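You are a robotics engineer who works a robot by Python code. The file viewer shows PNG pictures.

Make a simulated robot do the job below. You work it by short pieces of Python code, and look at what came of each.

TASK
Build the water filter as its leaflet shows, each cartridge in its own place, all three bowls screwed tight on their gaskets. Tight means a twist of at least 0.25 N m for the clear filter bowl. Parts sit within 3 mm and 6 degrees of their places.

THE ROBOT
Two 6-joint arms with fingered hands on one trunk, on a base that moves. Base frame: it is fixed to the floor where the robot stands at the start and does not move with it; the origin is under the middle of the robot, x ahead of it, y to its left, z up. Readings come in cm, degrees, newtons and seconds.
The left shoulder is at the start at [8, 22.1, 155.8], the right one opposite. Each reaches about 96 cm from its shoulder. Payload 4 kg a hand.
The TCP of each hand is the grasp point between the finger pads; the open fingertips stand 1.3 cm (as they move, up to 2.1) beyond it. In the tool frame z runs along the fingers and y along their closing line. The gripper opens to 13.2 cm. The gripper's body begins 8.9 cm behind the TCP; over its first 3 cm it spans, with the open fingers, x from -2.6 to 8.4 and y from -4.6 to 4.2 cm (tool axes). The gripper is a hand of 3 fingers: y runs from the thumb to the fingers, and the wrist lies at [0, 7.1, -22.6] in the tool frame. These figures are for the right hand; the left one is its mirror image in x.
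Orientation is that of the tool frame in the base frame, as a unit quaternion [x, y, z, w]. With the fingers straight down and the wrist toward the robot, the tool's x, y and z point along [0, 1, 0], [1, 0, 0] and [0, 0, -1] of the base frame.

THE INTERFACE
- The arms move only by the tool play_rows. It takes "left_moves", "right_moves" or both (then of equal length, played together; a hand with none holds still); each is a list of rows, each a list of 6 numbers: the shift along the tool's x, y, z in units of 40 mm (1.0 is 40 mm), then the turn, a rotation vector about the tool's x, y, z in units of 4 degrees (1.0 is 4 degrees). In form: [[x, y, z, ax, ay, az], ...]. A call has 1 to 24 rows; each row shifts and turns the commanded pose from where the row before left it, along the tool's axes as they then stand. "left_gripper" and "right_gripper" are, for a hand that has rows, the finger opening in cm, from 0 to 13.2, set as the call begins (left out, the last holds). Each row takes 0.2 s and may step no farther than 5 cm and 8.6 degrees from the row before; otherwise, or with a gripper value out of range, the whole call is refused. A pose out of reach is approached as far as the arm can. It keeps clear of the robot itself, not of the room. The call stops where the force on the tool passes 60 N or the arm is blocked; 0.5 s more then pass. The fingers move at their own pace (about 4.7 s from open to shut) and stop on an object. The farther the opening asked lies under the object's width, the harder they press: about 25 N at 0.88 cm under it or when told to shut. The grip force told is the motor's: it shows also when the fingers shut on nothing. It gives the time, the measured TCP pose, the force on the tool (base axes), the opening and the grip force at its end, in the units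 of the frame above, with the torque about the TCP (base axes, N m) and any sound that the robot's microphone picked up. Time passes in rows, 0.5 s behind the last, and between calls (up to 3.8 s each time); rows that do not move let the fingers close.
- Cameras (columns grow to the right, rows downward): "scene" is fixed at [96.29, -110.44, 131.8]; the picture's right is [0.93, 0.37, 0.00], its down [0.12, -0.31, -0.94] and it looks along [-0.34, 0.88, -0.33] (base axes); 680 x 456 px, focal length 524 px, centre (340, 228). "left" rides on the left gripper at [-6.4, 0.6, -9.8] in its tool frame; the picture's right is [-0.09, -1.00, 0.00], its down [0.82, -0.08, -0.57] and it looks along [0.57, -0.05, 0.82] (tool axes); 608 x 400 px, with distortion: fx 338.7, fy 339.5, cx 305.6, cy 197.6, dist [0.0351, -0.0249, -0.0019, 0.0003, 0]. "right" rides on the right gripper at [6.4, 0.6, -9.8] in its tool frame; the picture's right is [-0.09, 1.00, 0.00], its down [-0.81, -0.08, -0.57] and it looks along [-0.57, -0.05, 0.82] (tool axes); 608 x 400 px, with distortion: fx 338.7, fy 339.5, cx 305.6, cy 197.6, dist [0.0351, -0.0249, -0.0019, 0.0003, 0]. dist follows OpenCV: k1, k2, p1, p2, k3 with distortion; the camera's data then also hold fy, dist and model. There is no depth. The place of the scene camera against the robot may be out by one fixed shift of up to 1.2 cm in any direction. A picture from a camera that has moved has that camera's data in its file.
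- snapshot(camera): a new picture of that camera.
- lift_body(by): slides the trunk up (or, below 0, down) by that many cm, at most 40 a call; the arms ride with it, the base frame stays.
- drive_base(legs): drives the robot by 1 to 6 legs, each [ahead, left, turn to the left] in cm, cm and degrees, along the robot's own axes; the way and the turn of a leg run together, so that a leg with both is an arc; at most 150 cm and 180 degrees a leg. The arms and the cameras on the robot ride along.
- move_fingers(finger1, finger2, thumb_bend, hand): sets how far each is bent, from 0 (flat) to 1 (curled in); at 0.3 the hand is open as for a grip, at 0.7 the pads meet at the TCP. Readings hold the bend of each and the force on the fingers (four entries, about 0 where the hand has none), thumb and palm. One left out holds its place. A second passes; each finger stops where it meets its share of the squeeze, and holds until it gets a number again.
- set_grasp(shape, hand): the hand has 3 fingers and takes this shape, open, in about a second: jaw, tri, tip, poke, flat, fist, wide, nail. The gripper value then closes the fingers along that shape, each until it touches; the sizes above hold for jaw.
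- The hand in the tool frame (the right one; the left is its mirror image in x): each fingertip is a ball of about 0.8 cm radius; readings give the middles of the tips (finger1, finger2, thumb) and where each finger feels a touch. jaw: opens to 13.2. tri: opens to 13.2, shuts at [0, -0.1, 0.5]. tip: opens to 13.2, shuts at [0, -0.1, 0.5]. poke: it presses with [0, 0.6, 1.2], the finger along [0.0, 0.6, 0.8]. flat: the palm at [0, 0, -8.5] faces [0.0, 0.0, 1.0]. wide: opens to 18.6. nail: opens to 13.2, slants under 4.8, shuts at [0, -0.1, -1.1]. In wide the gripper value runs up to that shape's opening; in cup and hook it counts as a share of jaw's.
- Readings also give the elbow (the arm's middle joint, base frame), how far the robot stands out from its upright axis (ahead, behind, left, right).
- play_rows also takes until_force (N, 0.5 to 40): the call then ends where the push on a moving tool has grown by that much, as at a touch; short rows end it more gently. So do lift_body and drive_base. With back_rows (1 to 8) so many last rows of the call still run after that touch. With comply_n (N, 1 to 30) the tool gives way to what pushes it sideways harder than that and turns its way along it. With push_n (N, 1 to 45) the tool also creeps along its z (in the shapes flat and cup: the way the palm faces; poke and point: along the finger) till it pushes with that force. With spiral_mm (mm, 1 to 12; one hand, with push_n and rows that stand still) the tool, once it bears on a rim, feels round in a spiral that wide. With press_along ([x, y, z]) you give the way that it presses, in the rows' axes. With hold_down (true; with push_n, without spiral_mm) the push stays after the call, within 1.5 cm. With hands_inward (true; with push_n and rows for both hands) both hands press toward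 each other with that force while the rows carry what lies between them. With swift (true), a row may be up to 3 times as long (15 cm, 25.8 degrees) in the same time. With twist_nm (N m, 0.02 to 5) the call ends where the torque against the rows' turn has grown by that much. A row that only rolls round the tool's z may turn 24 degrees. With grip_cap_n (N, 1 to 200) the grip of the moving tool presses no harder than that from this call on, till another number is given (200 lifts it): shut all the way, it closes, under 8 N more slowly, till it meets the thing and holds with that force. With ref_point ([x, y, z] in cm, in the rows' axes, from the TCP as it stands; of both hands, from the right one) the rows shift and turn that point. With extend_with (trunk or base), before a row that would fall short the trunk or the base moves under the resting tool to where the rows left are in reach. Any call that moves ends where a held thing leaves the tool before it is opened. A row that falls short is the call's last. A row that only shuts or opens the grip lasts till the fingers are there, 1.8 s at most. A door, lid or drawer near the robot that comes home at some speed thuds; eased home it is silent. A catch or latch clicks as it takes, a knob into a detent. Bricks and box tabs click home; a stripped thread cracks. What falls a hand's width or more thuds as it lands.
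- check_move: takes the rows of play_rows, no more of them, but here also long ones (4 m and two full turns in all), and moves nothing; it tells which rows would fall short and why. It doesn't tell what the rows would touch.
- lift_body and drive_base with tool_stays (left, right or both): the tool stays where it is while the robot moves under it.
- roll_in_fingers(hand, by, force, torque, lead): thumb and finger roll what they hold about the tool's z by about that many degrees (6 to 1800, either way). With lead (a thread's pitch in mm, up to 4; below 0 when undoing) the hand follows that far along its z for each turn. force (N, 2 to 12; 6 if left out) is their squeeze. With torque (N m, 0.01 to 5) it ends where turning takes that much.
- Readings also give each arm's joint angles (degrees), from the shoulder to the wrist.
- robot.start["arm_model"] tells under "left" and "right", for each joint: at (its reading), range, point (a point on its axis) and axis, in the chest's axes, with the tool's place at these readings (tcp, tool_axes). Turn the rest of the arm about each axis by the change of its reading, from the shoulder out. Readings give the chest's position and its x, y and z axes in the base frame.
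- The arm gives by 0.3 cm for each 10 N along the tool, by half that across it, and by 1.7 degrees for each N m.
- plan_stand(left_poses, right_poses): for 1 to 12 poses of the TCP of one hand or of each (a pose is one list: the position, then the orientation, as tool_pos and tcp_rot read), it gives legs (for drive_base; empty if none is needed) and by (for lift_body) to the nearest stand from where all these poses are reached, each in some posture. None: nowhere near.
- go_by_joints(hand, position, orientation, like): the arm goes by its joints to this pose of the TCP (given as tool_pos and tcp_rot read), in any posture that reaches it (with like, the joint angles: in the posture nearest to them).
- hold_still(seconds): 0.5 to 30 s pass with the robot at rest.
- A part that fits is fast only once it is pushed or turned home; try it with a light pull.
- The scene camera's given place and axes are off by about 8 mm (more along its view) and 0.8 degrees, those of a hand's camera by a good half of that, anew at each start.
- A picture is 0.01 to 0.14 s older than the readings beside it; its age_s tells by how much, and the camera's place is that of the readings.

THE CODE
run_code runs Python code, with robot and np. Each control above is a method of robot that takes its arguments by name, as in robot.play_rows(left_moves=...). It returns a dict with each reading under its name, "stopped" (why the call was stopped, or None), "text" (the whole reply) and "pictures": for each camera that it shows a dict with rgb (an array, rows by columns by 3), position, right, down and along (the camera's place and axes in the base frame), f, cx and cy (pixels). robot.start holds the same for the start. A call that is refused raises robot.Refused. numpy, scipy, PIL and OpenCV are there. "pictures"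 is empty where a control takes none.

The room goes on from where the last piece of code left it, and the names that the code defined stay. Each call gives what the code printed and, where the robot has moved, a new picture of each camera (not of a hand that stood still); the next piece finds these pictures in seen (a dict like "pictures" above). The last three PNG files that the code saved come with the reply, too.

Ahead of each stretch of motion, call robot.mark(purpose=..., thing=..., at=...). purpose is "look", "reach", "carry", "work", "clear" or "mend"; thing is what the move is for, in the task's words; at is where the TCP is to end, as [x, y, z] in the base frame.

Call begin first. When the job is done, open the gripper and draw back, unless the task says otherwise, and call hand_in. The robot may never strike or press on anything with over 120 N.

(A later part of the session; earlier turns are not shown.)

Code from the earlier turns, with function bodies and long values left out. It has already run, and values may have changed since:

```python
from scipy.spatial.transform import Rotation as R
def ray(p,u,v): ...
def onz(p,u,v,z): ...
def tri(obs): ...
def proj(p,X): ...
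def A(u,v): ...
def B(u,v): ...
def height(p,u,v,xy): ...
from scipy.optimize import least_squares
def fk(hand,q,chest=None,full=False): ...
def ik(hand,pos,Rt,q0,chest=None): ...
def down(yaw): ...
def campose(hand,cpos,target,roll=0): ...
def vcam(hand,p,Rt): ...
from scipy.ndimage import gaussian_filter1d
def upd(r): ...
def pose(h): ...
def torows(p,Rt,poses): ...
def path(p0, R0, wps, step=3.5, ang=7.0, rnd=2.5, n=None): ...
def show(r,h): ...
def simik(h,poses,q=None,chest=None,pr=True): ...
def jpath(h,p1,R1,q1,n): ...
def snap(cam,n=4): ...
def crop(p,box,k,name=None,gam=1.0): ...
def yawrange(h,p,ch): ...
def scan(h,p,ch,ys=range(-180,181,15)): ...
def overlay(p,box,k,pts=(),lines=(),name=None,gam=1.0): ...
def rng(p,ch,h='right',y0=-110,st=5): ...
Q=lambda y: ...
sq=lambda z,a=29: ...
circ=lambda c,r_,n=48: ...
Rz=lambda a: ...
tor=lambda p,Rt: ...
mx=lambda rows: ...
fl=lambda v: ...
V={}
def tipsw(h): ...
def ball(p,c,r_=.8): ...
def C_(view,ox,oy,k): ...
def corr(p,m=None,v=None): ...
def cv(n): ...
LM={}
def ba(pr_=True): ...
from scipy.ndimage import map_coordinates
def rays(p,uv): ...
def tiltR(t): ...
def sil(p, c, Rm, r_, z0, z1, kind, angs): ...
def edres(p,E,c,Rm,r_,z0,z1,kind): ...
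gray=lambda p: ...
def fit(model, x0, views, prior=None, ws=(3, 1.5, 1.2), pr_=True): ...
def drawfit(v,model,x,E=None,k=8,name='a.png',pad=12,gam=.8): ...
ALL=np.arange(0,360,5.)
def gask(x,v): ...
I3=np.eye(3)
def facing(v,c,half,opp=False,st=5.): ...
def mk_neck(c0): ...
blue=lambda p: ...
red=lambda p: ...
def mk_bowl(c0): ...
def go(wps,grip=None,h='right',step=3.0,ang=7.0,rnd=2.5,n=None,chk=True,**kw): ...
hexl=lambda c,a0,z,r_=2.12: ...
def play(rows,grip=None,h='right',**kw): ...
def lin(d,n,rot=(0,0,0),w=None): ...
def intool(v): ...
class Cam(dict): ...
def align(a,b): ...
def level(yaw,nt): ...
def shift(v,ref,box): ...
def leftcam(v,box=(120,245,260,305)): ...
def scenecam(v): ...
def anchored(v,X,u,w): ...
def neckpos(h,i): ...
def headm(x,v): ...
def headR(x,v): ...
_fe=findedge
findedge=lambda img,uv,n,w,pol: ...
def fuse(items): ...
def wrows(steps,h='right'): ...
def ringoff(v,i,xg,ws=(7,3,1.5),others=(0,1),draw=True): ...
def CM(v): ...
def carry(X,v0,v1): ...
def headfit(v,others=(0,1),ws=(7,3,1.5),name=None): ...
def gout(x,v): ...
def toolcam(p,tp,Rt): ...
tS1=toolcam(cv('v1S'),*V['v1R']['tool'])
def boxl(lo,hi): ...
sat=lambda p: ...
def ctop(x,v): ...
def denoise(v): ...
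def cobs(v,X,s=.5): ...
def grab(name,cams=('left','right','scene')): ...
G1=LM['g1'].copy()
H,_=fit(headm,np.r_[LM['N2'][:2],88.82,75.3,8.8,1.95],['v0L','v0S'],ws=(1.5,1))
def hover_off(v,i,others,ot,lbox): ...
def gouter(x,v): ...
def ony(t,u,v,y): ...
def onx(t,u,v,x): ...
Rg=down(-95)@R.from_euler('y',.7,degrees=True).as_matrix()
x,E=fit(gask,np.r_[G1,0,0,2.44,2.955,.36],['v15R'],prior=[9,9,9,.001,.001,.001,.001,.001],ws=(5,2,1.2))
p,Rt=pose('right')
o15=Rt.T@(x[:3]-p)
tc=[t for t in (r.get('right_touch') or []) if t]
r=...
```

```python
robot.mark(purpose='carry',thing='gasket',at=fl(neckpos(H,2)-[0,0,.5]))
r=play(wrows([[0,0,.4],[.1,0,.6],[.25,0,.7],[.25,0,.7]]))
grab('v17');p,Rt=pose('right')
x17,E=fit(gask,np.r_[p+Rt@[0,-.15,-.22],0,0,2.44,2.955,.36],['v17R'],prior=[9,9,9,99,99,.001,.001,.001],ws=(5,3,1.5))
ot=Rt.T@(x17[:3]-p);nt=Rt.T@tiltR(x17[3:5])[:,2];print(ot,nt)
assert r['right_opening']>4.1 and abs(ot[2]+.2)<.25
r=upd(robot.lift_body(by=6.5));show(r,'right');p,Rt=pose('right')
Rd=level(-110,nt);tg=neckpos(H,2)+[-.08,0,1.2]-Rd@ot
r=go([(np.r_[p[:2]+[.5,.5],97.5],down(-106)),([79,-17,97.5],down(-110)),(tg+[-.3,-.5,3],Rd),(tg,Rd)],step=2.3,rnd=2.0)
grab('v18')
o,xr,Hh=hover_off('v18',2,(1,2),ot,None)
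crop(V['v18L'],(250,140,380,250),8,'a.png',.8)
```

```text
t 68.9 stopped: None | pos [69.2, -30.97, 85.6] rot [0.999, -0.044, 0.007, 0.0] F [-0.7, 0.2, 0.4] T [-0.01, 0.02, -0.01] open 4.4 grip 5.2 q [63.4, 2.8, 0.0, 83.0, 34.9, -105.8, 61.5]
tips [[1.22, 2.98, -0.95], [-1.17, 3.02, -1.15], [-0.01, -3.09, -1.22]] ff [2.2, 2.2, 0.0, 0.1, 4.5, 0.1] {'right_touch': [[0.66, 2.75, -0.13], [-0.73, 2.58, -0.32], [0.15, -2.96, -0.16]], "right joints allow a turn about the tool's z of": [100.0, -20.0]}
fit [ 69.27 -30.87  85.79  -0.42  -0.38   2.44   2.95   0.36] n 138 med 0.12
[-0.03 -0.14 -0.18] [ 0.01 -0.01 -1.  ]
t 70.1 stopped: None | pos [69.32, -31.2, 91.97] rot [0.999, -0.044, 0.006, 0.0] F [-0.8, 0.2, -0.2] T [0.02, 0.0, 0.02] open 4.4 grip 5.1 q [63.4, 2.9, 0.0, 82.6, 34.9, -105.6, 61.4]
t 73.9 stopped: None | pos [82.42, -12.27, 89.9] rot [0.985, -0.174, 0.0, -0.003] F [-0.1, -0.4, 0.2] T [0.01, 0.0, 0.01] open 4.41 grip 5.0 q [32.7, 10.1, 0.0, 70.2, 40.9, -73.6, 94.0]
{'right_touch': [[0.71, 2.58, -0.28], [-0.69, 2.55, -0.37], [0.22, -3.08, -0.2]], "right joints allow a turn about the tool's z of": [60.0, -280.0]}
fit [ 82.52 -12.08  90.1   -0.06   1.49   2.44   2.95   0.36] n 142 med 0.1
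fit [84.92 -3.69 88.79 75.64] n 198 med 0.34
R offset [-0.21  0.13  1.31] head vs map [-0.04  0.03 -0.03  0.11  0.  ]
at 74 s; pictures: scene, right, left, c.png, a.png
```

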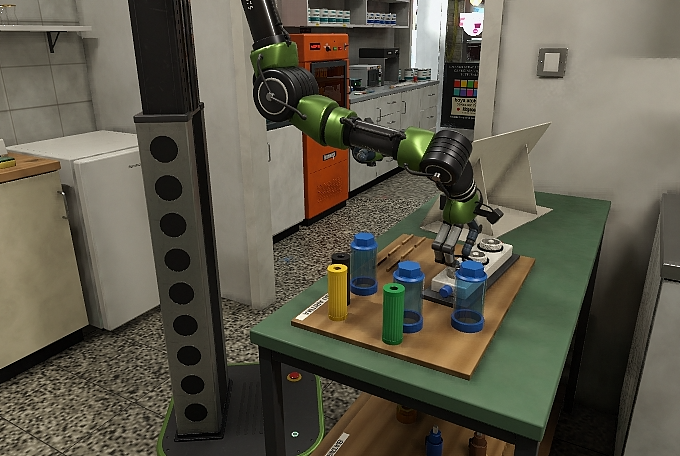

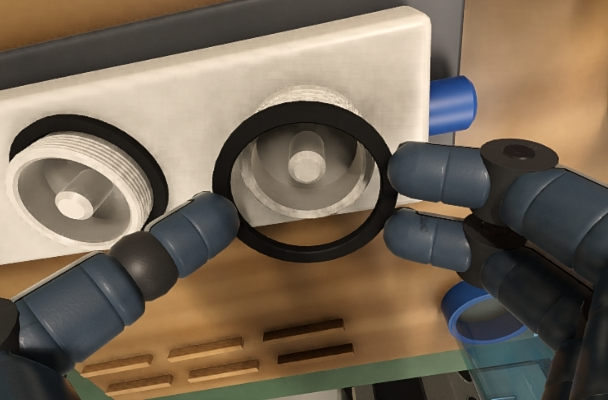

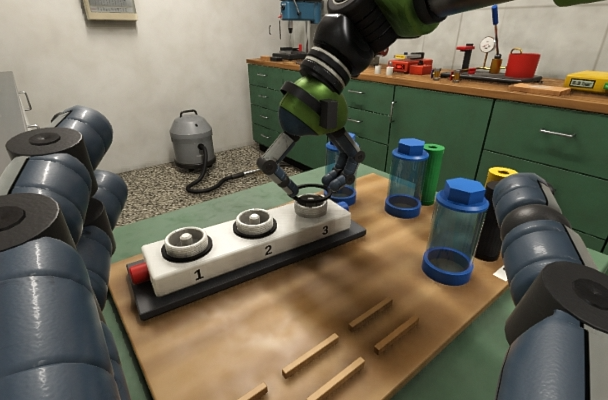

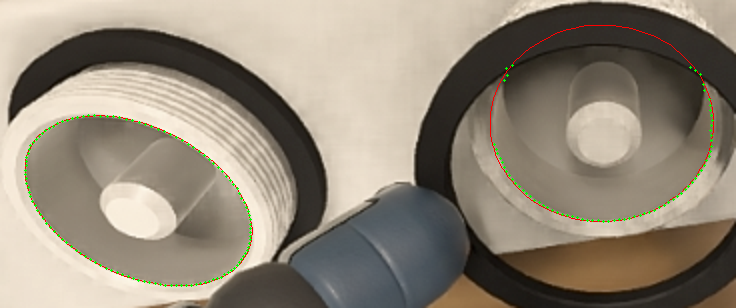

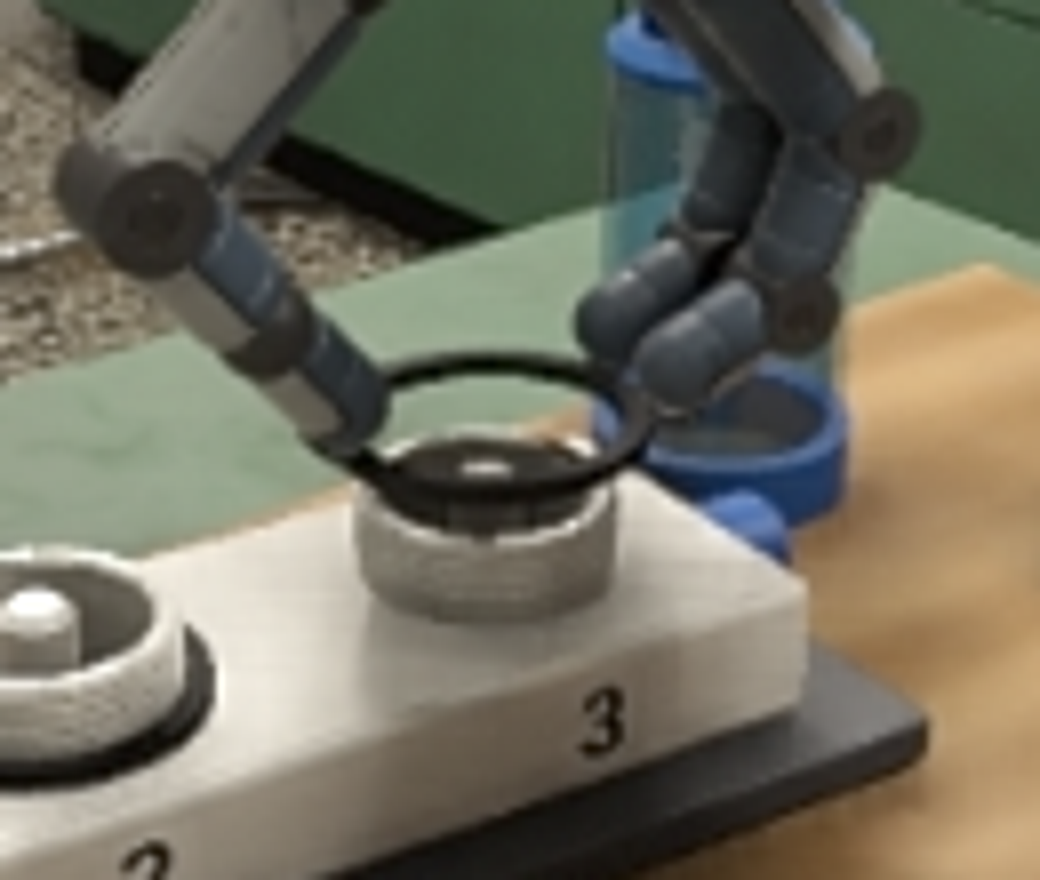

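```python
r=play(wrows([[.09,-.08,-.25],[.04,-.04,-.4],[0,0,-.4],[0,0,-.25],[0,0,-.17],[0,0,-.12]]),until_force=3.5)
grab('v19');Hh=headfit('v19R',(1,2))
xb,E=fit(gouter,np.r_[carry(xr[:3],'v18R','v19R'),xr[3:5]],['v19R'],ws=(5,2,1.2));o=xb[:3]-neckpos(Hh,2);print(o)
crop(V['v19R'],(200,90,420,280),4,'b.png',.6)
if o[2]<-.15 and np.hypot(*o[:2])<.2:
    robot.mark(purpose='clear',thing='gasket',at=fl(pose('right')[0]+[0,0,6]))
    r=play(list(np.zeros((2,6)))+wrows([[0,0,.6],[0,0,1.4],[0,0,2],[0,0,2],[0,0,1.4]]),grip=5.7)
    grab('v20')
    crop(V['v20L'],(140,170,370,280),6,'a.png',.8)
```

```text
t 75.5 stopped: None | pos [82.67, -12.33, 88.52] rot [0.985, -0.174, 0.0, -0.003] F [-1.2, 0.9, 1.2] T [-0.01, 0.0, 0.01] open 4.43 grip 5.2 q [32.9, 11.4, 0.0, 65.8, 41.6, -71.4, 91.8]
tips [[1.23, 3.1, -1.06], [-1.15, 3.03, -1.17], [-0.01, -3.09, -1.22]] ff [1.8, 4.3, 0.0, 0.0, 7.0, 0.0] {'right_touch': [[0.68, 2.61, -0.29], [-0.71, 2.57, -0.43], [0.06, -3.01, -0.25]], "right joints allow a turn about the tool's z of": [60.0, -280.0]}
fit [84.99 -3.78 88.88 75.7 ] n 176 med 0.31
fit [ 82.81 -12.29  88.65   2.12   8.26] n 101 med 0.11
[-0.01  0.02 -0.23]
t 78.1 stopped: None | pos [82.62, -12.33, 95.69] rot [0.985, -0.174, 0.001, -0.003] F [-1.3, 0.0, -0.1] T [0.01, -0.02, 0.02] open 5.69 grip 0.1 q [32.9, 8.5, 0.0, 81.8, 39.5, -81.4, 100.5]
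tips [[1.17, 3.73, -0.45], [-1.22, 3.65, -0.45], [-0.06, -3.73, -0.6]] ff [0.1, 0.0, 0.1, 0.1, 0.0, 0.0] {"right joints allow a turn about the tool's z of": [60.0, -60.0]}
at 78 s; pictures: scene, right, b.png, a.png
```

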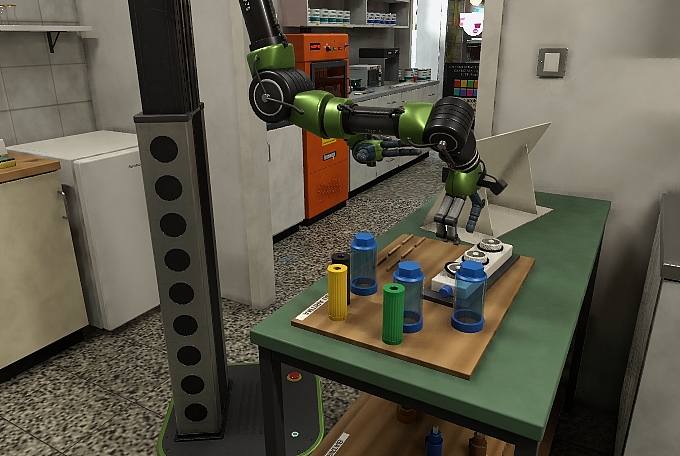

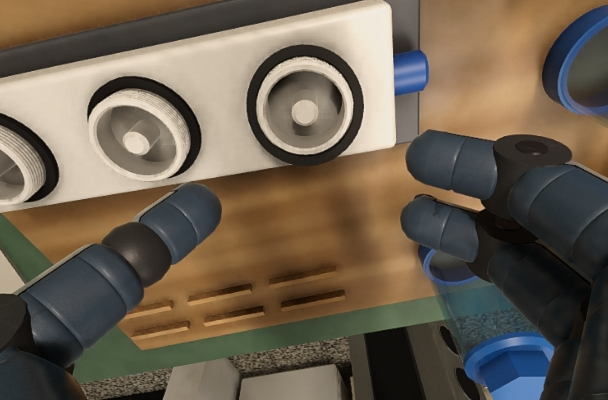

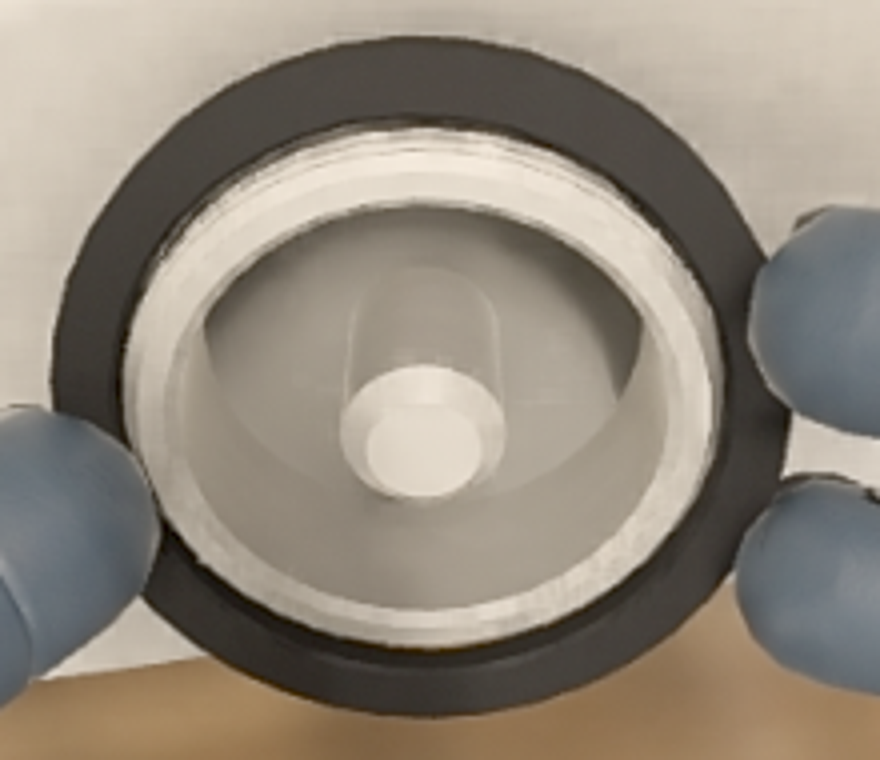

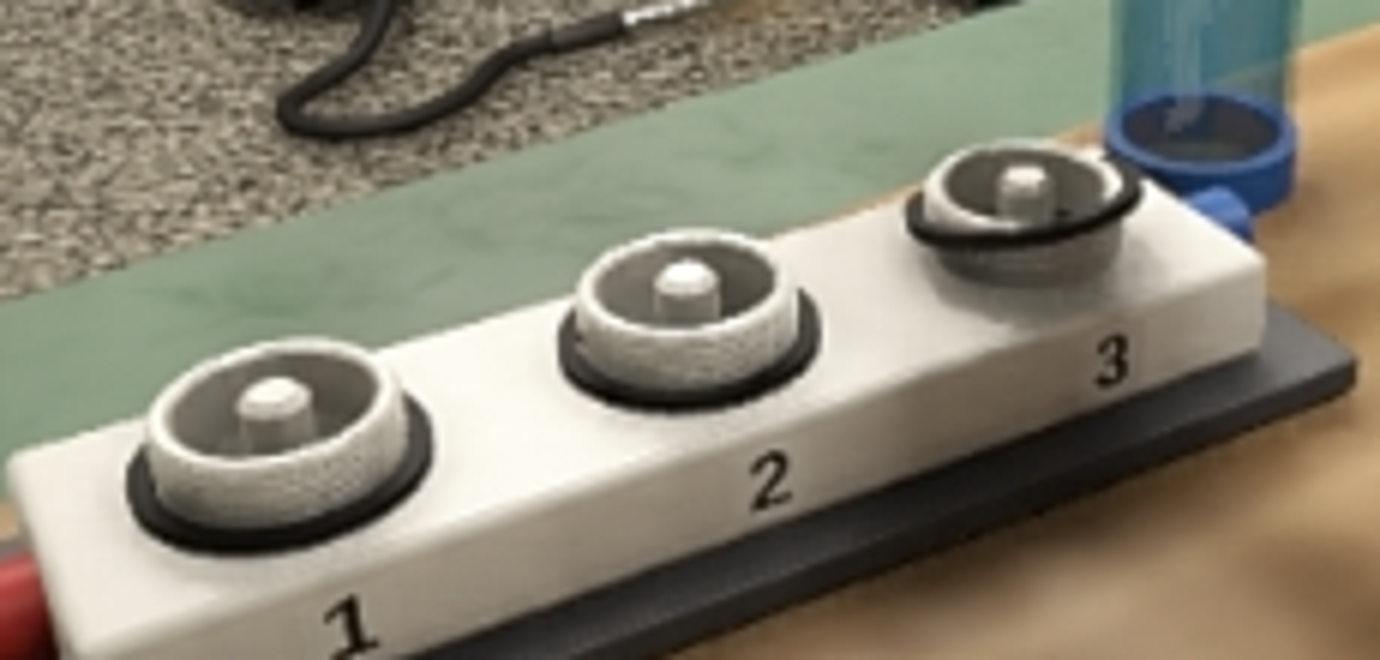

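```python
Hh=headfit('v20R',(0,1,2))
x20,E=fit(gouter,np.r_[neckpos(Hh,2)-[0,0,.5],2,12],['v20R'],ws=(5,2,1.2));print(x20[:3]-neckpos(Hh,2))
drawfit('v20R',gouter,x20,E,8,'a.png')
HL,_=fit(headm,H,['v20L'],prior=[9,9,9,.001,.001,.001],ws=(2,1.2,1))
def gl(x,v): return [(x[:3],tiltR(x[3:5]),2.955,-.18,.18,'out',facing(v,neckpos(H,2),120,st=3.),1,gray)]
xl,E=fit(gl,x20,['v20L'],prior=[.2,.2,.2,9,9],ws=(2,1.2));print(xl[:3]-neckpos(HL,2));drawfit('v20L',gl,xl,E,16,'b.png')
print(pose('right')[0]-neckpos(Hh,2))
```

```text
fit [84.96 -3.81 88.89 75.45] n 278 med 0.25
fit [ 82.67 -12.29  88.23   0.58  13.29] n 120 med 0.08
[-0.07  0.04 -0.67]
fit [85.   -3.71 88.77 75.53  8.8   1.92] n 210 med 0.13
fit [ 82.81 -12.34  88.36  -0.52  12.7 ] n 82 med 0.1
[ 0.01 -0.1  -0.42]
[-0.09 -0.13  6.78]
at 78 s; pictures: a.png, b.png
```

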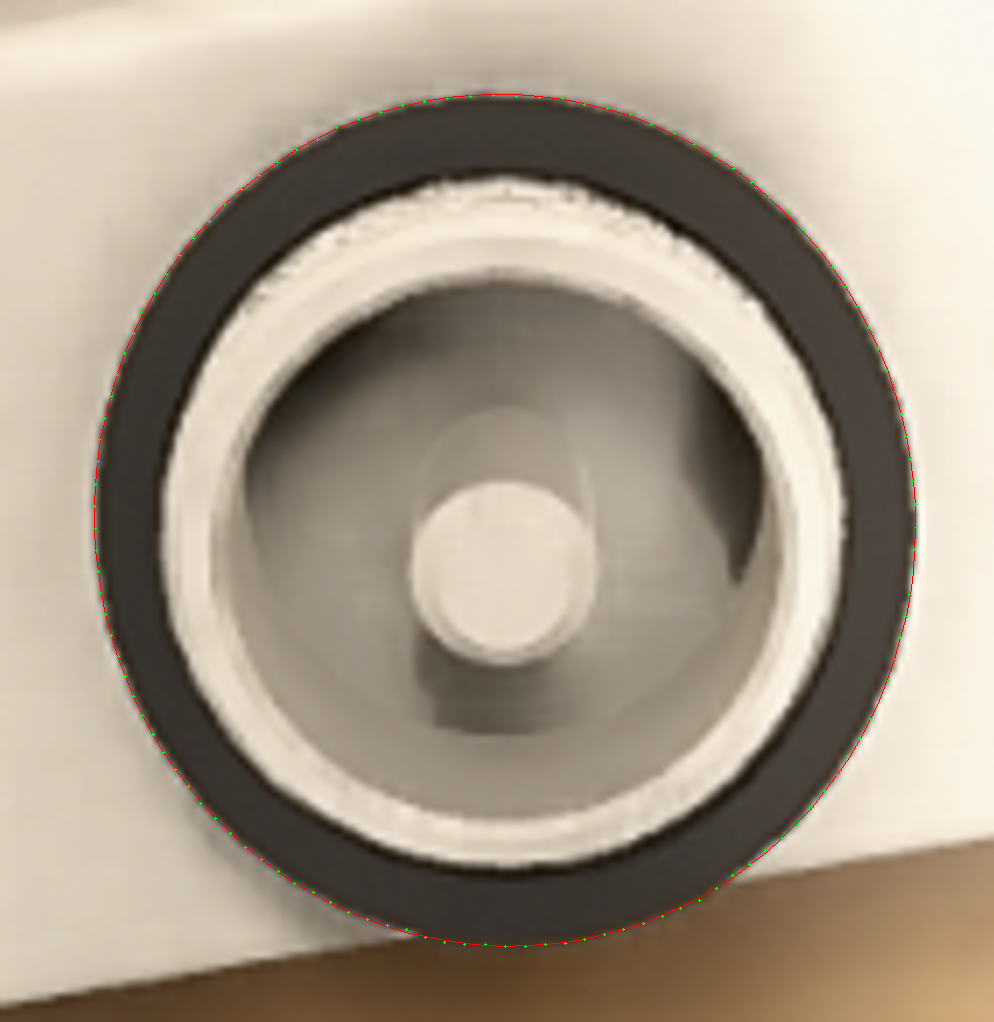

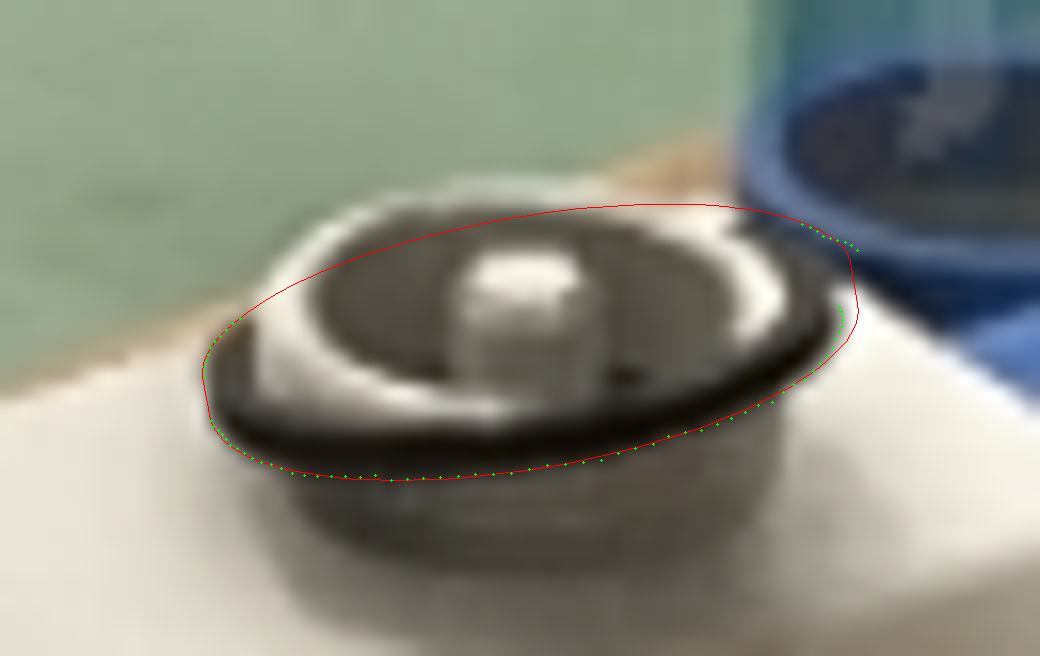

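```python
p,Rt=pose('right');N=neckpos(Hh,2)
tg=N+[-3.05,0,0]-Rt@np.array([1.2,3.5,.45])
robot.mark(purpose='mend',thing='gasket',at=fl(tg-[0,0,.6]))
r=go([(tg+[0,0,3],Rt),(tg+[0,0,1.1],Rt)],step=2.0)
r=play(wrows([[0,0,-.4],[0,0,-.35],[0,0,-.25],[0,0,-.25],[0,0,-.25],[0,0,-.2]]),until_force=5)
grab('v21')
crop(V['v21L'],(260,160,370,250),10,'a.png',.8)
```

```text
t 79.8 stopped: None | pos [79.75, -8.48, 90.47] rot [0.985, -0.174, 0.0, -0.003] F [-0.5, -0.3, 0.2] T [0.03, 0.04, 0.04] open 5.69 grip 0.1 q [27.7, 4.8, 0.0, 77.9, 40.0, -72.3, 99.7]
{"right joints allow a turn about the tool's z of": [50.0, -290.0]}
t 81.4 stopped: None | pos [79.89, -8.62, 88.69] rot [0.985, -0.174, 0.001, -0.003] F [-0.7, 0.0, -0.1] T [-0.02, 0.02, -0.02] open 5.69 grip 0.1 q [27.8, 5.7, 0.0, 73.7, 40.8, -69.8, 97.2]
tips [[1.17, 3.73, -0.45], [-1.22, 3.65, -0.45], [-0.06, -3.73, -0.6]] ff [0.0, 0.0, 0.1, 0.1, 0.0, 0.0] {"right joints allow a turn about the tool's z of": [50.0, -290.0]}
at 81 s; pictures: scene, right, a.png
```

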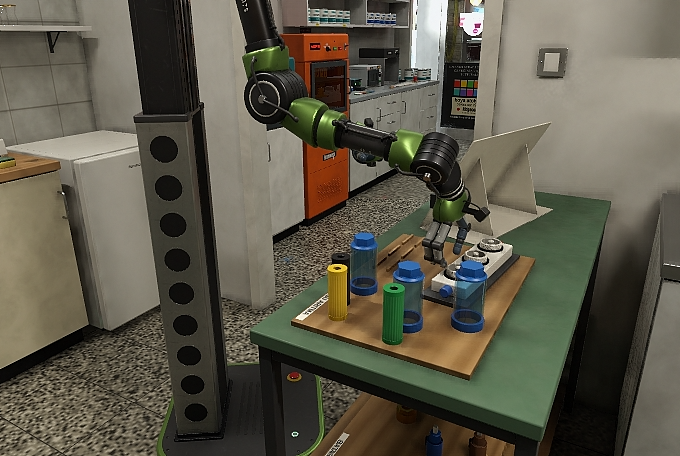

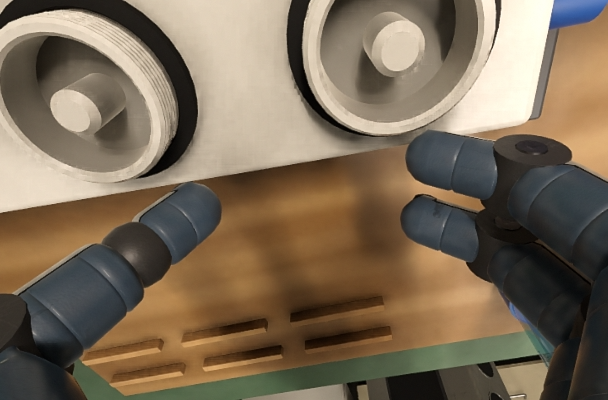

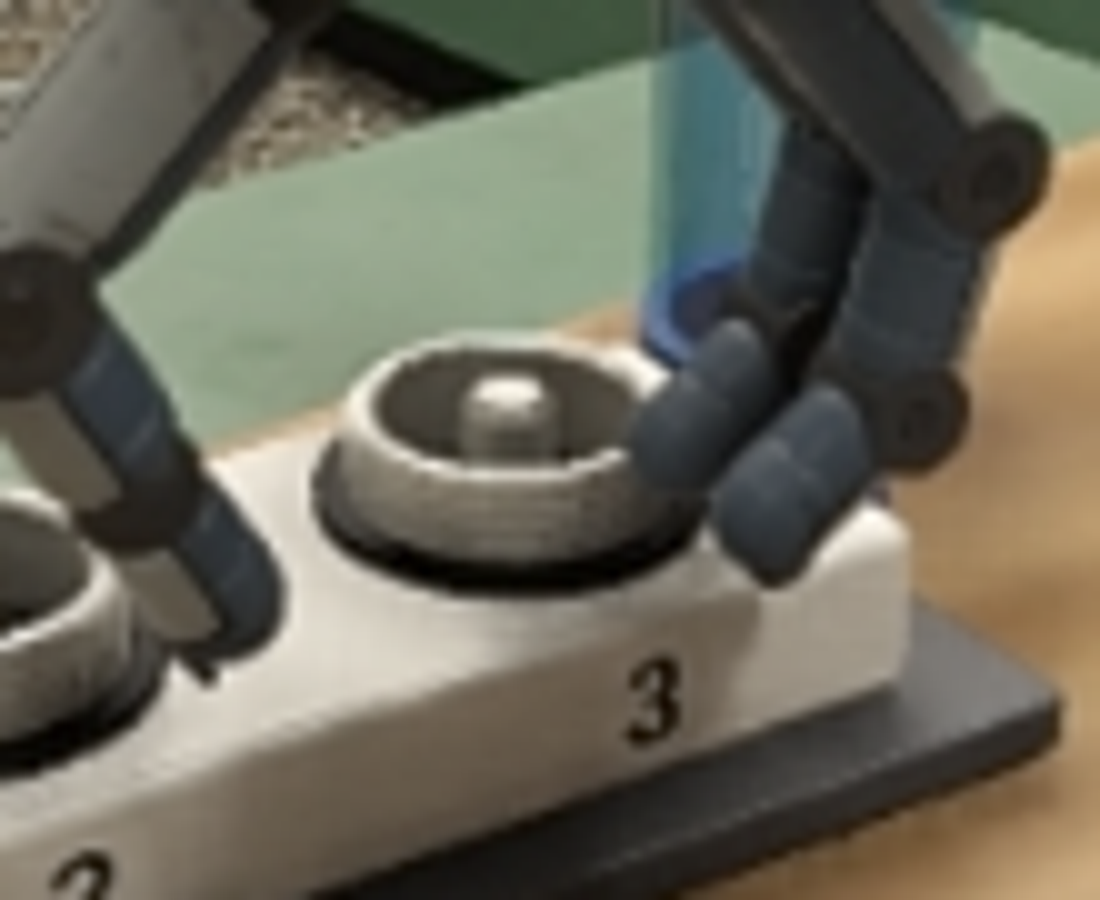

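```python
p,Rt=pose('right');Y=LM['yel'].copy()
robot.mark(purpose='reach',thing='yellow cartridge',at=fl(Y-[0,0,1.1]))
r=go([(p+[-.3,0,3],Rt),([77,-14,99.5],down(-120))],step=3)
r=upd(robot.set_grasp(shape='jaw',hand='right'))
grab('v22')
r=go([(Y+[1.5,1,6.3],down(-145)),(Y+[0,0,2.6],down(-147))],grip=5.4,step=2.2)
print(r['right_fingertips'])
grab('v23')
def cartfit(v,c):
    def m(x,vv): return [(x[:3],I3,.77,0,0,'in',ALL,0,sat),(x[:3],I3,1.8,0,0,'out',ALL,0,sat)]
    x,E=fit(m,c,[v],prior=[9,9,.02],ws=(7,3,1.5));drawfit(v,m,x,E,5,'c.png');p,Rt=pose('right');o=Rt.T@(x-p);print('in tool',o);return o
o=cartfit('v23R',Y)
crop(V['v23L'],(140,170,370,280),6,'a.png',.8)
```

```text
t 83.0 stopped: None | pos [76.92, -13.88, 99.61] rot [0.966, -0.258, 0.002, 0.0] F [0.8, 0.3, 0.0] T [0.03, 0.01, 0.0] open 5.69 grip 0.1 q [35.4, -2.2, 0.0, 101.0, 37.2, -83.3, 111.6]
{"right joints allow a turn about the tool's z of": [50.0, -50.0]}
t 87.0 stopped: None | pos [63.22, -29.94, 95.55] rot [0.878, -0.478, -0.001, -0.002] F [0.2, 0.3, 0.4] T [-0.02, 0.02, 0.03] open 5.44 grip 0.1 q [69.9, -14.8, 0.0, 106.3, 39.3, -82.6, 101.4]
{"right joints allow a turn about the tool's z of": [50.0, -50.0]}
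[[1.29, 3.48, 0.5], [-1.23, 3.52, 0.55], [0.08, -3.64, 0.39]]
fit [ 63.53 -30.07  93.38] n 126 med 0.33
in tool [ 0.24 -0.12  2.2 ]
at 87 s; pictures: scene, right, c.png, a.png
```

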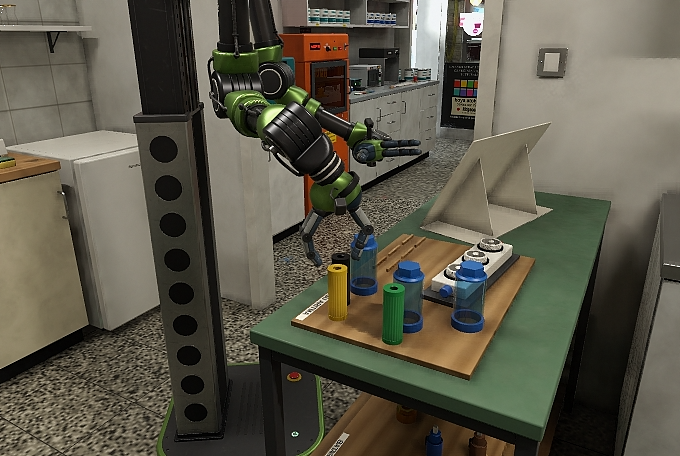

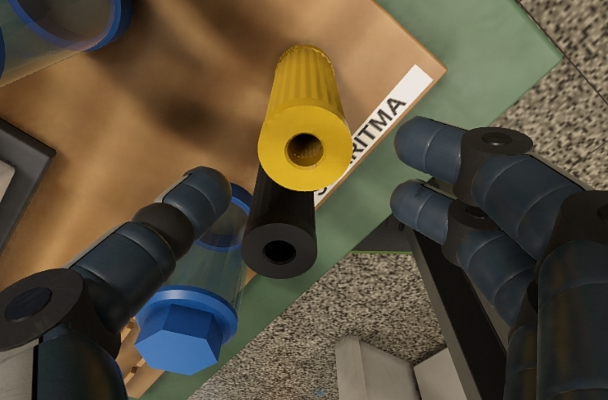

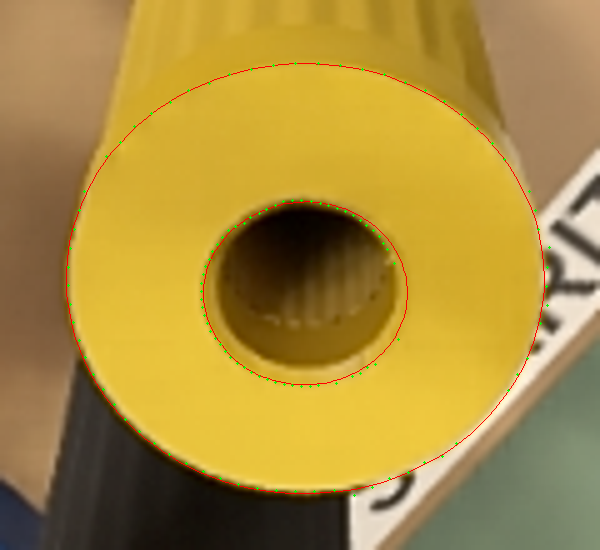

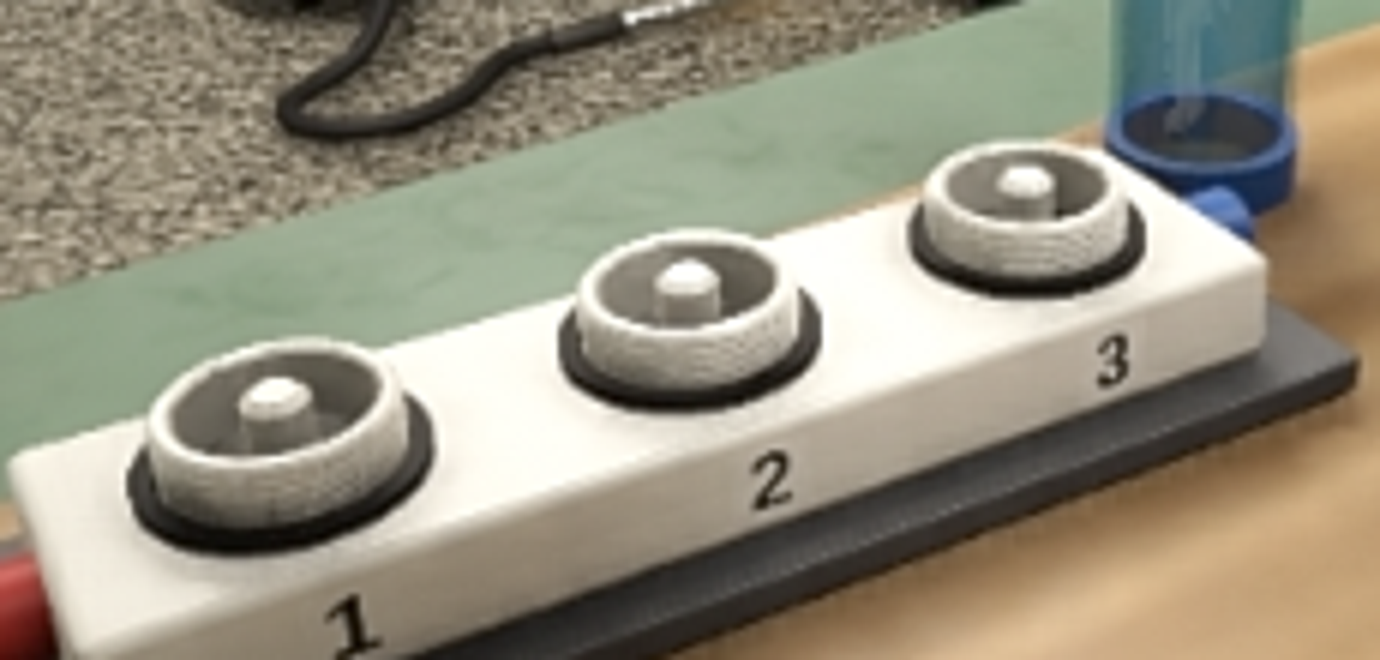

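```python
r=play(lin([o[0]-.02,o[1]-.14,o[2]+1.1],4,w=[.7,1.1,1,.5]))
r=play(np.zeros((3,6)),grip=0,grip_cap_n=12)
grab('v24');p,Rt=pose('right');o=cartfit('v24R',Y)
assert 2.8<r['right_opening']<3.8
robot.mark(purpose='carry',thing='yellow cartridge',at=fl(neckpos(H,0)+[0,0,7.3]))
Rd=down(-120);ob=o+[0,0,10.0];tg=neckpos(H,0)+[0,0,1.3]-Rd@ob
r=go([(p+[.2,0,3],Rt),(p+[5.5,3,8.3],down(-138)),([72.5,-19,100.6],down(-130)),(tg+[-1.2,-1.8,1.8],Rd),(tg,Rd)],step=2.6)
grab('v25');o25=cartfit('v25R',pose('right')[0]+pose('right')[1]@o)
crop(V['v25L'],(130,90,290,280),6,'a.png',.8)
crop(V['v25R'],(220,30,400,260),5,'b.png',.8)
```

```text
t 88.3 stopped: None | pos [63.69, -29.96, 92.46] rot [0.879, -0.477, 0.0, -0.001] F [-0.1, 0.9, -0.9] T [0.03, 0.0, -0.02] open 5.44 grip 0.1 q [69.5, -13.6, 0.0, 99.9, 39.7, -78.3, 98.4]
tips [[1.29, 3.48, 0.5], [-1.23, 3.52, 0.55], [0.08, -3.64, 0.39]] ff [0.0, 0.1, 0.0, 0.1, 0.1, 0.0] {"right joints allow a turn about the tool's z of": [50.0, -60.0]}
t 90.5 stopped: None | pos [63.69, -29.97, 92.45] rot [0.878, -0.478, 0.0, -0.001] F [1.0, -0.7, 0.5] T [0.0, 0.03, -0.01] open 2.75 grip 8.4 q [69.5, -13.6, 0.0, 99.9, 39.7, -78.3, 98.4]
tips [[1.16, 1.96, 0.54], [-1.16, 2.22, 0.47], [-0.01, -2.19, 0.28]] ff [3.0, 4.5, 0.1, 0.0, 7.7, 0.0] {'left_mean force': [-0.11, 0.08, 0.08], 'right_mean force': [0.04, -0.07, 0.03], 'right_touch': [[0.8, 1.4, 0.52], [-0.98, 1.7, 0.55], [-0.12, -1.55, 0.3]], "right joints allow a turn about the tool's z of": [50.0, -60.0]}
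fit [ 63.56 -29.9   93.22] n 66 med 0.59
in tool [-0.17  0.11 -0.77]
Traceback (most recent call last):
  File "code57", line 5, in <module>
    assert 2.8<r['right_opening']<3.8
           ^^^^^^^^^^^^^^^^^^^^^^^^^^
AssertionError
at 91 s; pictures: scene, right, c.png
```

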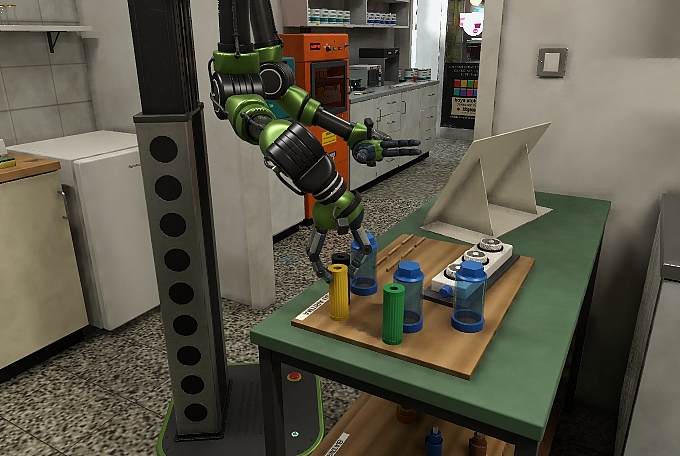

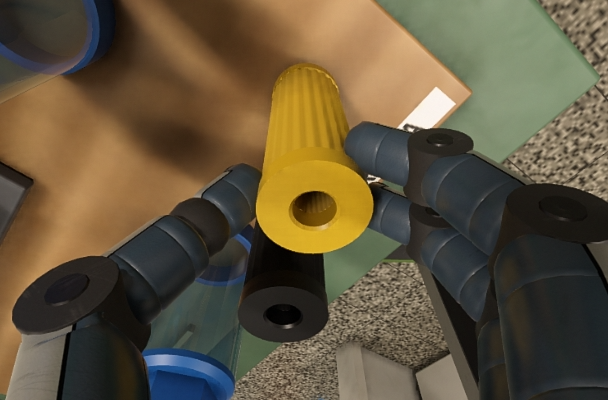

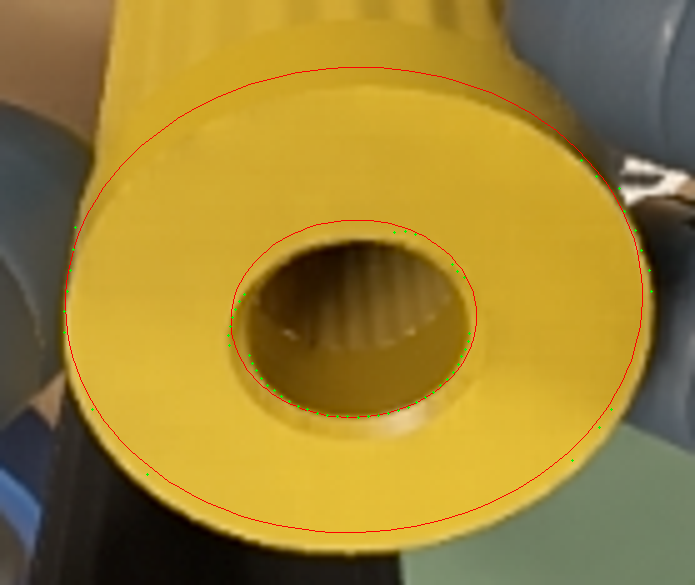

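```python
def findedge(img,uv,n,w,pol):
    if img.ndim==2: return _fe(img,uv,n,w,pol,2.5)
    s=np.arange(-w-1,w+1.01,.25);out=[]
    for q,nn in zip(uv,n):
        if not(2<q[0]<img.shape[1]-3 and 2<q[1]<img.shape[0]-3): continue
        g=np.sqrt(sum(gaussian_filter1d(map_coordinates(img[...,c],[q[1]+s*nn[1],q[0]+s*nn[0]],order=1,mode='nearest'),2.5,order=1,mode='nearest')**2 for c in range(3)))*4
        i=np.argmax(g[4:-4])+4
        if g[i]<3 or g[i]<g[i-1] or g[i]<g[i+1]: continue
        d=(g[i-1]-g[i+1])/(2*(g[i-1]-2*g[i]+g[i+1])-1e-9);out.append(q+nn*(s[i]+d*.25))
    return np.array(out).reshape(-1,2)
col=lambda p:p['rgb'].astype(float)
CL=10.0
def cartpose(v,c,tilt=(0,0),ws=(8,4,1.5),name='c.png'):
    def m(x,vv):
        Rm=tiltR(x[3:5]);return [(x[:3],Rm,1.8,0,0,'out',ALL,0,col),(x[:3],Rm,1.8,-CL,-CL,'out',facing(vv,c,70,st=4.),0,col)]
    x,E=fit(m,np.r_[c,tilt],[v],ws=ws);drawfit(v,m,x,E,4,name);p,Rt=V[v]['tool']
    b=x[:3]-CL*tiltR(x[3:5])[:,2];print('top in tool',Rt.T@(x[:3]-p),'bottom',Rt.T@(b-p));return x,b,Rt.T@(x[:3]-p),Rt.T@(b-p)
x,b,otop,ob=cartpose('v24R',Y+[0,.1,.1])
p,Rt=pose('right')
robot.mark(purpose='carry',thing='yellow cartridge',at=fl(neckpos(H,0)+[0,0,7.5]))
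Rd=down(-120);tg=neckpos(H,0)+[0,0,1.3]-Rd@ob
r=go([(p+[.2,0,3],Rt),(p+[5.5,3,8.3],down(-138)),([72.5,-19,100.8],down(-130)),(tg+[-1.2,-1.8,1.8],Rd),(tg,Rd)],step=2.6)
grab('v25');p,Rt=pose('right');x,b,otop,ob=cartpose('v25R',p+Rt@otop)
crop(V['v25L'],(130,90,290,280),5,'a.png',.8)
```

```text
fit [ 63.55 -29.93  93.46   0.04  -1.39] n 105 med 0.11
top in tool [-0.15  0.13 -1.01] bottom [-0.02 -0.06  8.99]
t 95.2 stopped: None | pos [87.39, 4.49, 99.09] rot [0.966, -0.26, 0.0, 0.002] F [-0.1, 0.7, -0.6] T [0.0, 0.02, -0.02] open 2.76 grip 11.6 q [11.1, 16.4, 0.0, 77.1, 29.5, -65.8, 129.7]
{'right_touch': [[0.87, 1.39, 0.51], [-0.85, 1.67, 0.46], [-0.17, -1.61, 0.26]], "right joints allow a turn about the tool's z of": [30.0, -310.0]}
fit [ 87.27   4.54 100.12  -0.52  -1.38] n 104 med 0.07
top in tool [-0.15  0.05 -1.01] bottom [ 0.09 -0.03  8.98]
at 95 s; pictures: scene, right, c.png, a.png
```

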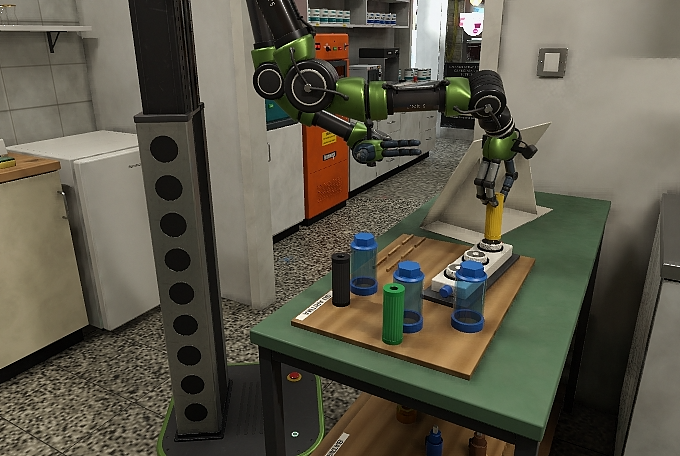

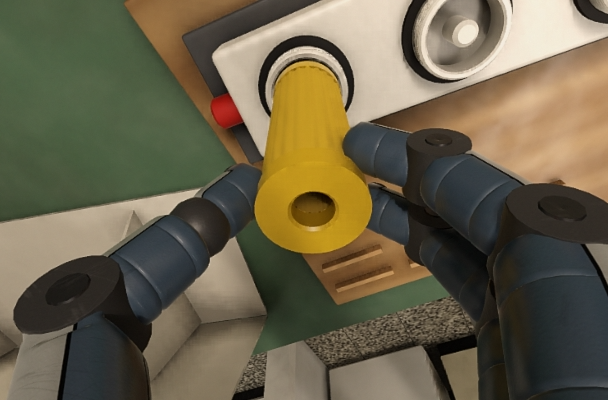

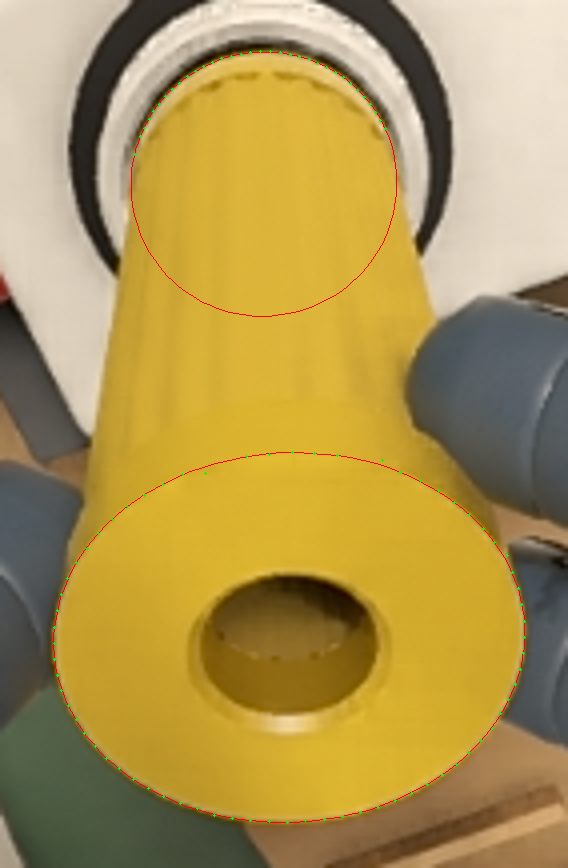

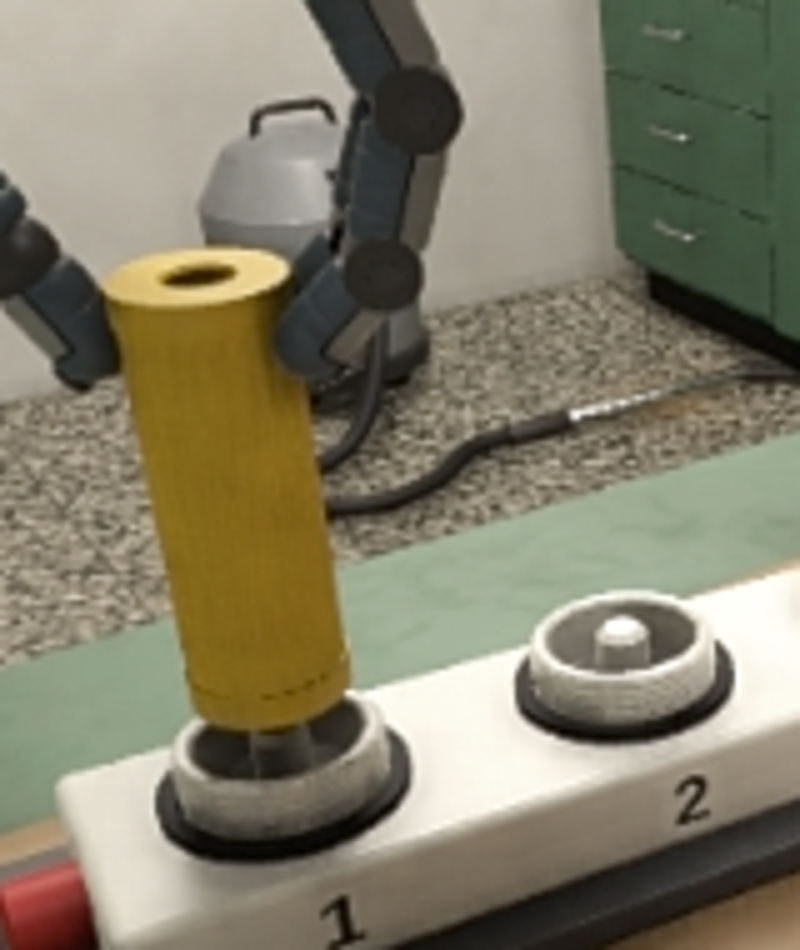

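```python
def regcam(v,necks,ri,ws,part=None):
    # shift the camera so that the necks it sees fall on the map
    def hm(x,vv):
        L=[(neckpos(H,j)+x,I3,ri,0,0,'in',np.arange(0,360,4.),1,gray) for j in necks]
        if part is not None: L+=[(neckpos(H,part)+x,I3,ri,0,0,'in',facing(vv,neckpos(H,part),55,st=3.),1,gray)]
        return L
    x,E=fit(hm,np.zeros(3),[v],prior=[.4,.4,.4],ws=ws);d=Cam(cv(v));d['position']=d['position']-x;return d
CR=1.82
def cart3(v,c,necks,i,tilt=(0,0)):
    cR=regcam(v+'R',necks,1.96,(6,3,1.5));cL=regcam(v+'L',necks,1.92,(2,1.2,1),i)
    def m(x,vv):
        Rm=tiltR(x[3:5]);return [(x[:3],Rm,x[5],0,0,'out',ALL,0,col),(x[:3],Rm,x[5],-x[6],-x[6],'out',facing(vv,c,80,st=4.),0,col)]
    x,E=fit(m,np.r_[c,tilt,CR,CL],[cR],prior=[9,9,9,9,9,.001,.001],ws=(8,3,1.5));bR=x[:3]-x[6]*tiltR(x[3:5])[:,2]-neckpos(H,i)
    x,E=fit(m,x,[cR,cL],prior=[9,9,9,9,9,.1,.1],ws=(3,1.5,1.2));b=x[:3]-x[6]*tiltR(x[3:5])[:,2]-neckpos(H,i)
    drawfit_c(cL,m,x,E,'a.png');print('bottom R',bR,'both',b,'top',x[:3]-neckpos(H,i));return x,b
def drawfit_c(cam,m,x,E,name,k=7):
    global cv
    old=cv;cv=lambda n:n if isinstance(n,Cam) else old(n)
    try: drawfit(cam,m,x,E,k,name)
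    finally: cv=old
x3_,b=cart3('v25',x[:3],(1,2),0,x[3:5])
```

```text
fit [ 0.05 -0.2  -0.01] n 70 med 0.11
fit [-0.02  0.04 -0.02] n 220 med 0.12
fit [ 87.16   4.77 100.05  -0.62  -1.49   1.82  10.  ] n 114 med 0.09
fit [87.12  4.79 99.99 -0.69 -1.59  1.83  9.98] n 227 med 0.17
bottom R [ 0.26 -0.13  1.24] both [ 0.24 -0.12  1.21] top [-0.04 -0.   11.18]
at 95 s; pictures: a.png
```

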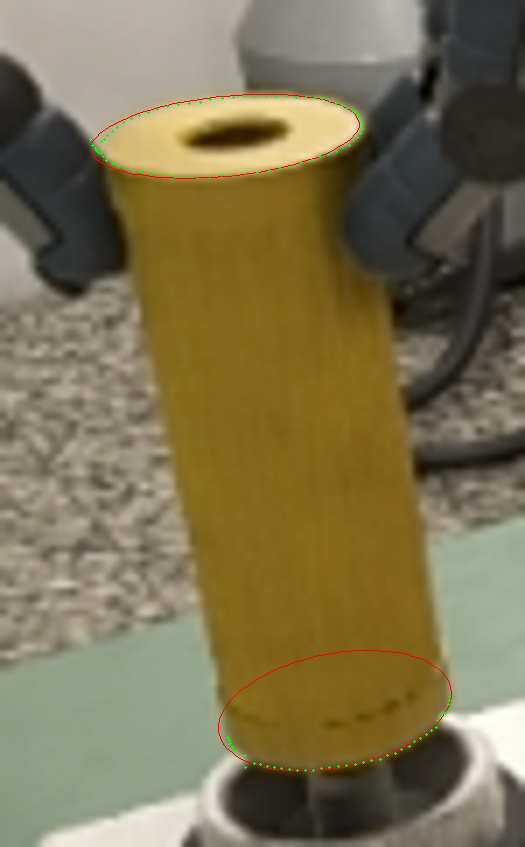

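```python
def sidefit(v,top,bot,r_,i,zr=(.12,.8)):
    p=cv(v) if isinstance(v,str) else v;d=top-p['position'];s=np.cross(d,[0,0,1]);s/=np.linalg.norm(s);out=[]
    for t in np.linspace(zr[0],zr[1],24):
        c=bot+(top-bot)*t;e=[]
        for sg in(-1,1):
            uv=proj(p,c+sg*s*r_);n=proj(p,c+sg*s*(r_+.1))-uv;k=np.linalg.norm(n)/.1;n/=np.linalg.norm(n)
            q=findedge(col(p),uv,n,max(2,.35*k),0)
            if len(q): e.append(sg*((q[0]-uv[0])@n[0])/k)
        if len(e)==2: out.append((t,(c-neckpos(H,i))@s+np.mean(e)))
    out=np.array(out);a=least_squares(lambda a:a[0]+a[1]*out[:,0]-out[:,1],[0,0],loss='cauchy',f_scale=.03).x
    print('side dir',s,'bottom',round(a[0],2),'top',round(a.sum(),2));return s,a[0],a.sum()
sidefit('v25S',x3_[:3],b+neckpos(H,0),1.72,0)
sidefit(regcam('v25L',(1,2),1.92,(2,1.2,1),0),x3_[:3],b+neckpos(H,0),1.72,0)
print('standing:');sidefit('v0S',LM['yel'],LM['yel']-[0,0,10],1.72,0);sidefit('v24S',LM['yel'],LM['yel']-[0,0,10],1.72,0);sidefit('v0S',LM['grn'],LM['grn']-[0,0,10],1.72,0)
cartpose('v23R',Y)
```

```text
side dir [ 1.    0.08 -0.  ] bottom 0.23 top 0.03
fit [-0.02  0.04 -0.02] n 220 med 0.12
side dir [-0.41 -0.91  0.  ] bottom 0.06 top 0.09
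standing:
side dir [ 0.93  0.37 -0.  ] bottom -34.85 top -34.98
side dir [ 0.93  0.37 -0.  ] bottom -34.56 top -34.95
side dir [ 0.97  0.26 -0.  ] bottom -21.49 top -21.52
fit [ 63.51 -30.07  93.37   0.11   0.2 ] n 99 med 0.15
top in tool [ 0.24 -0.11  2.21] bottom [ 0.24 -0.06 12.21]
at 95 s; pictures: c.png
```

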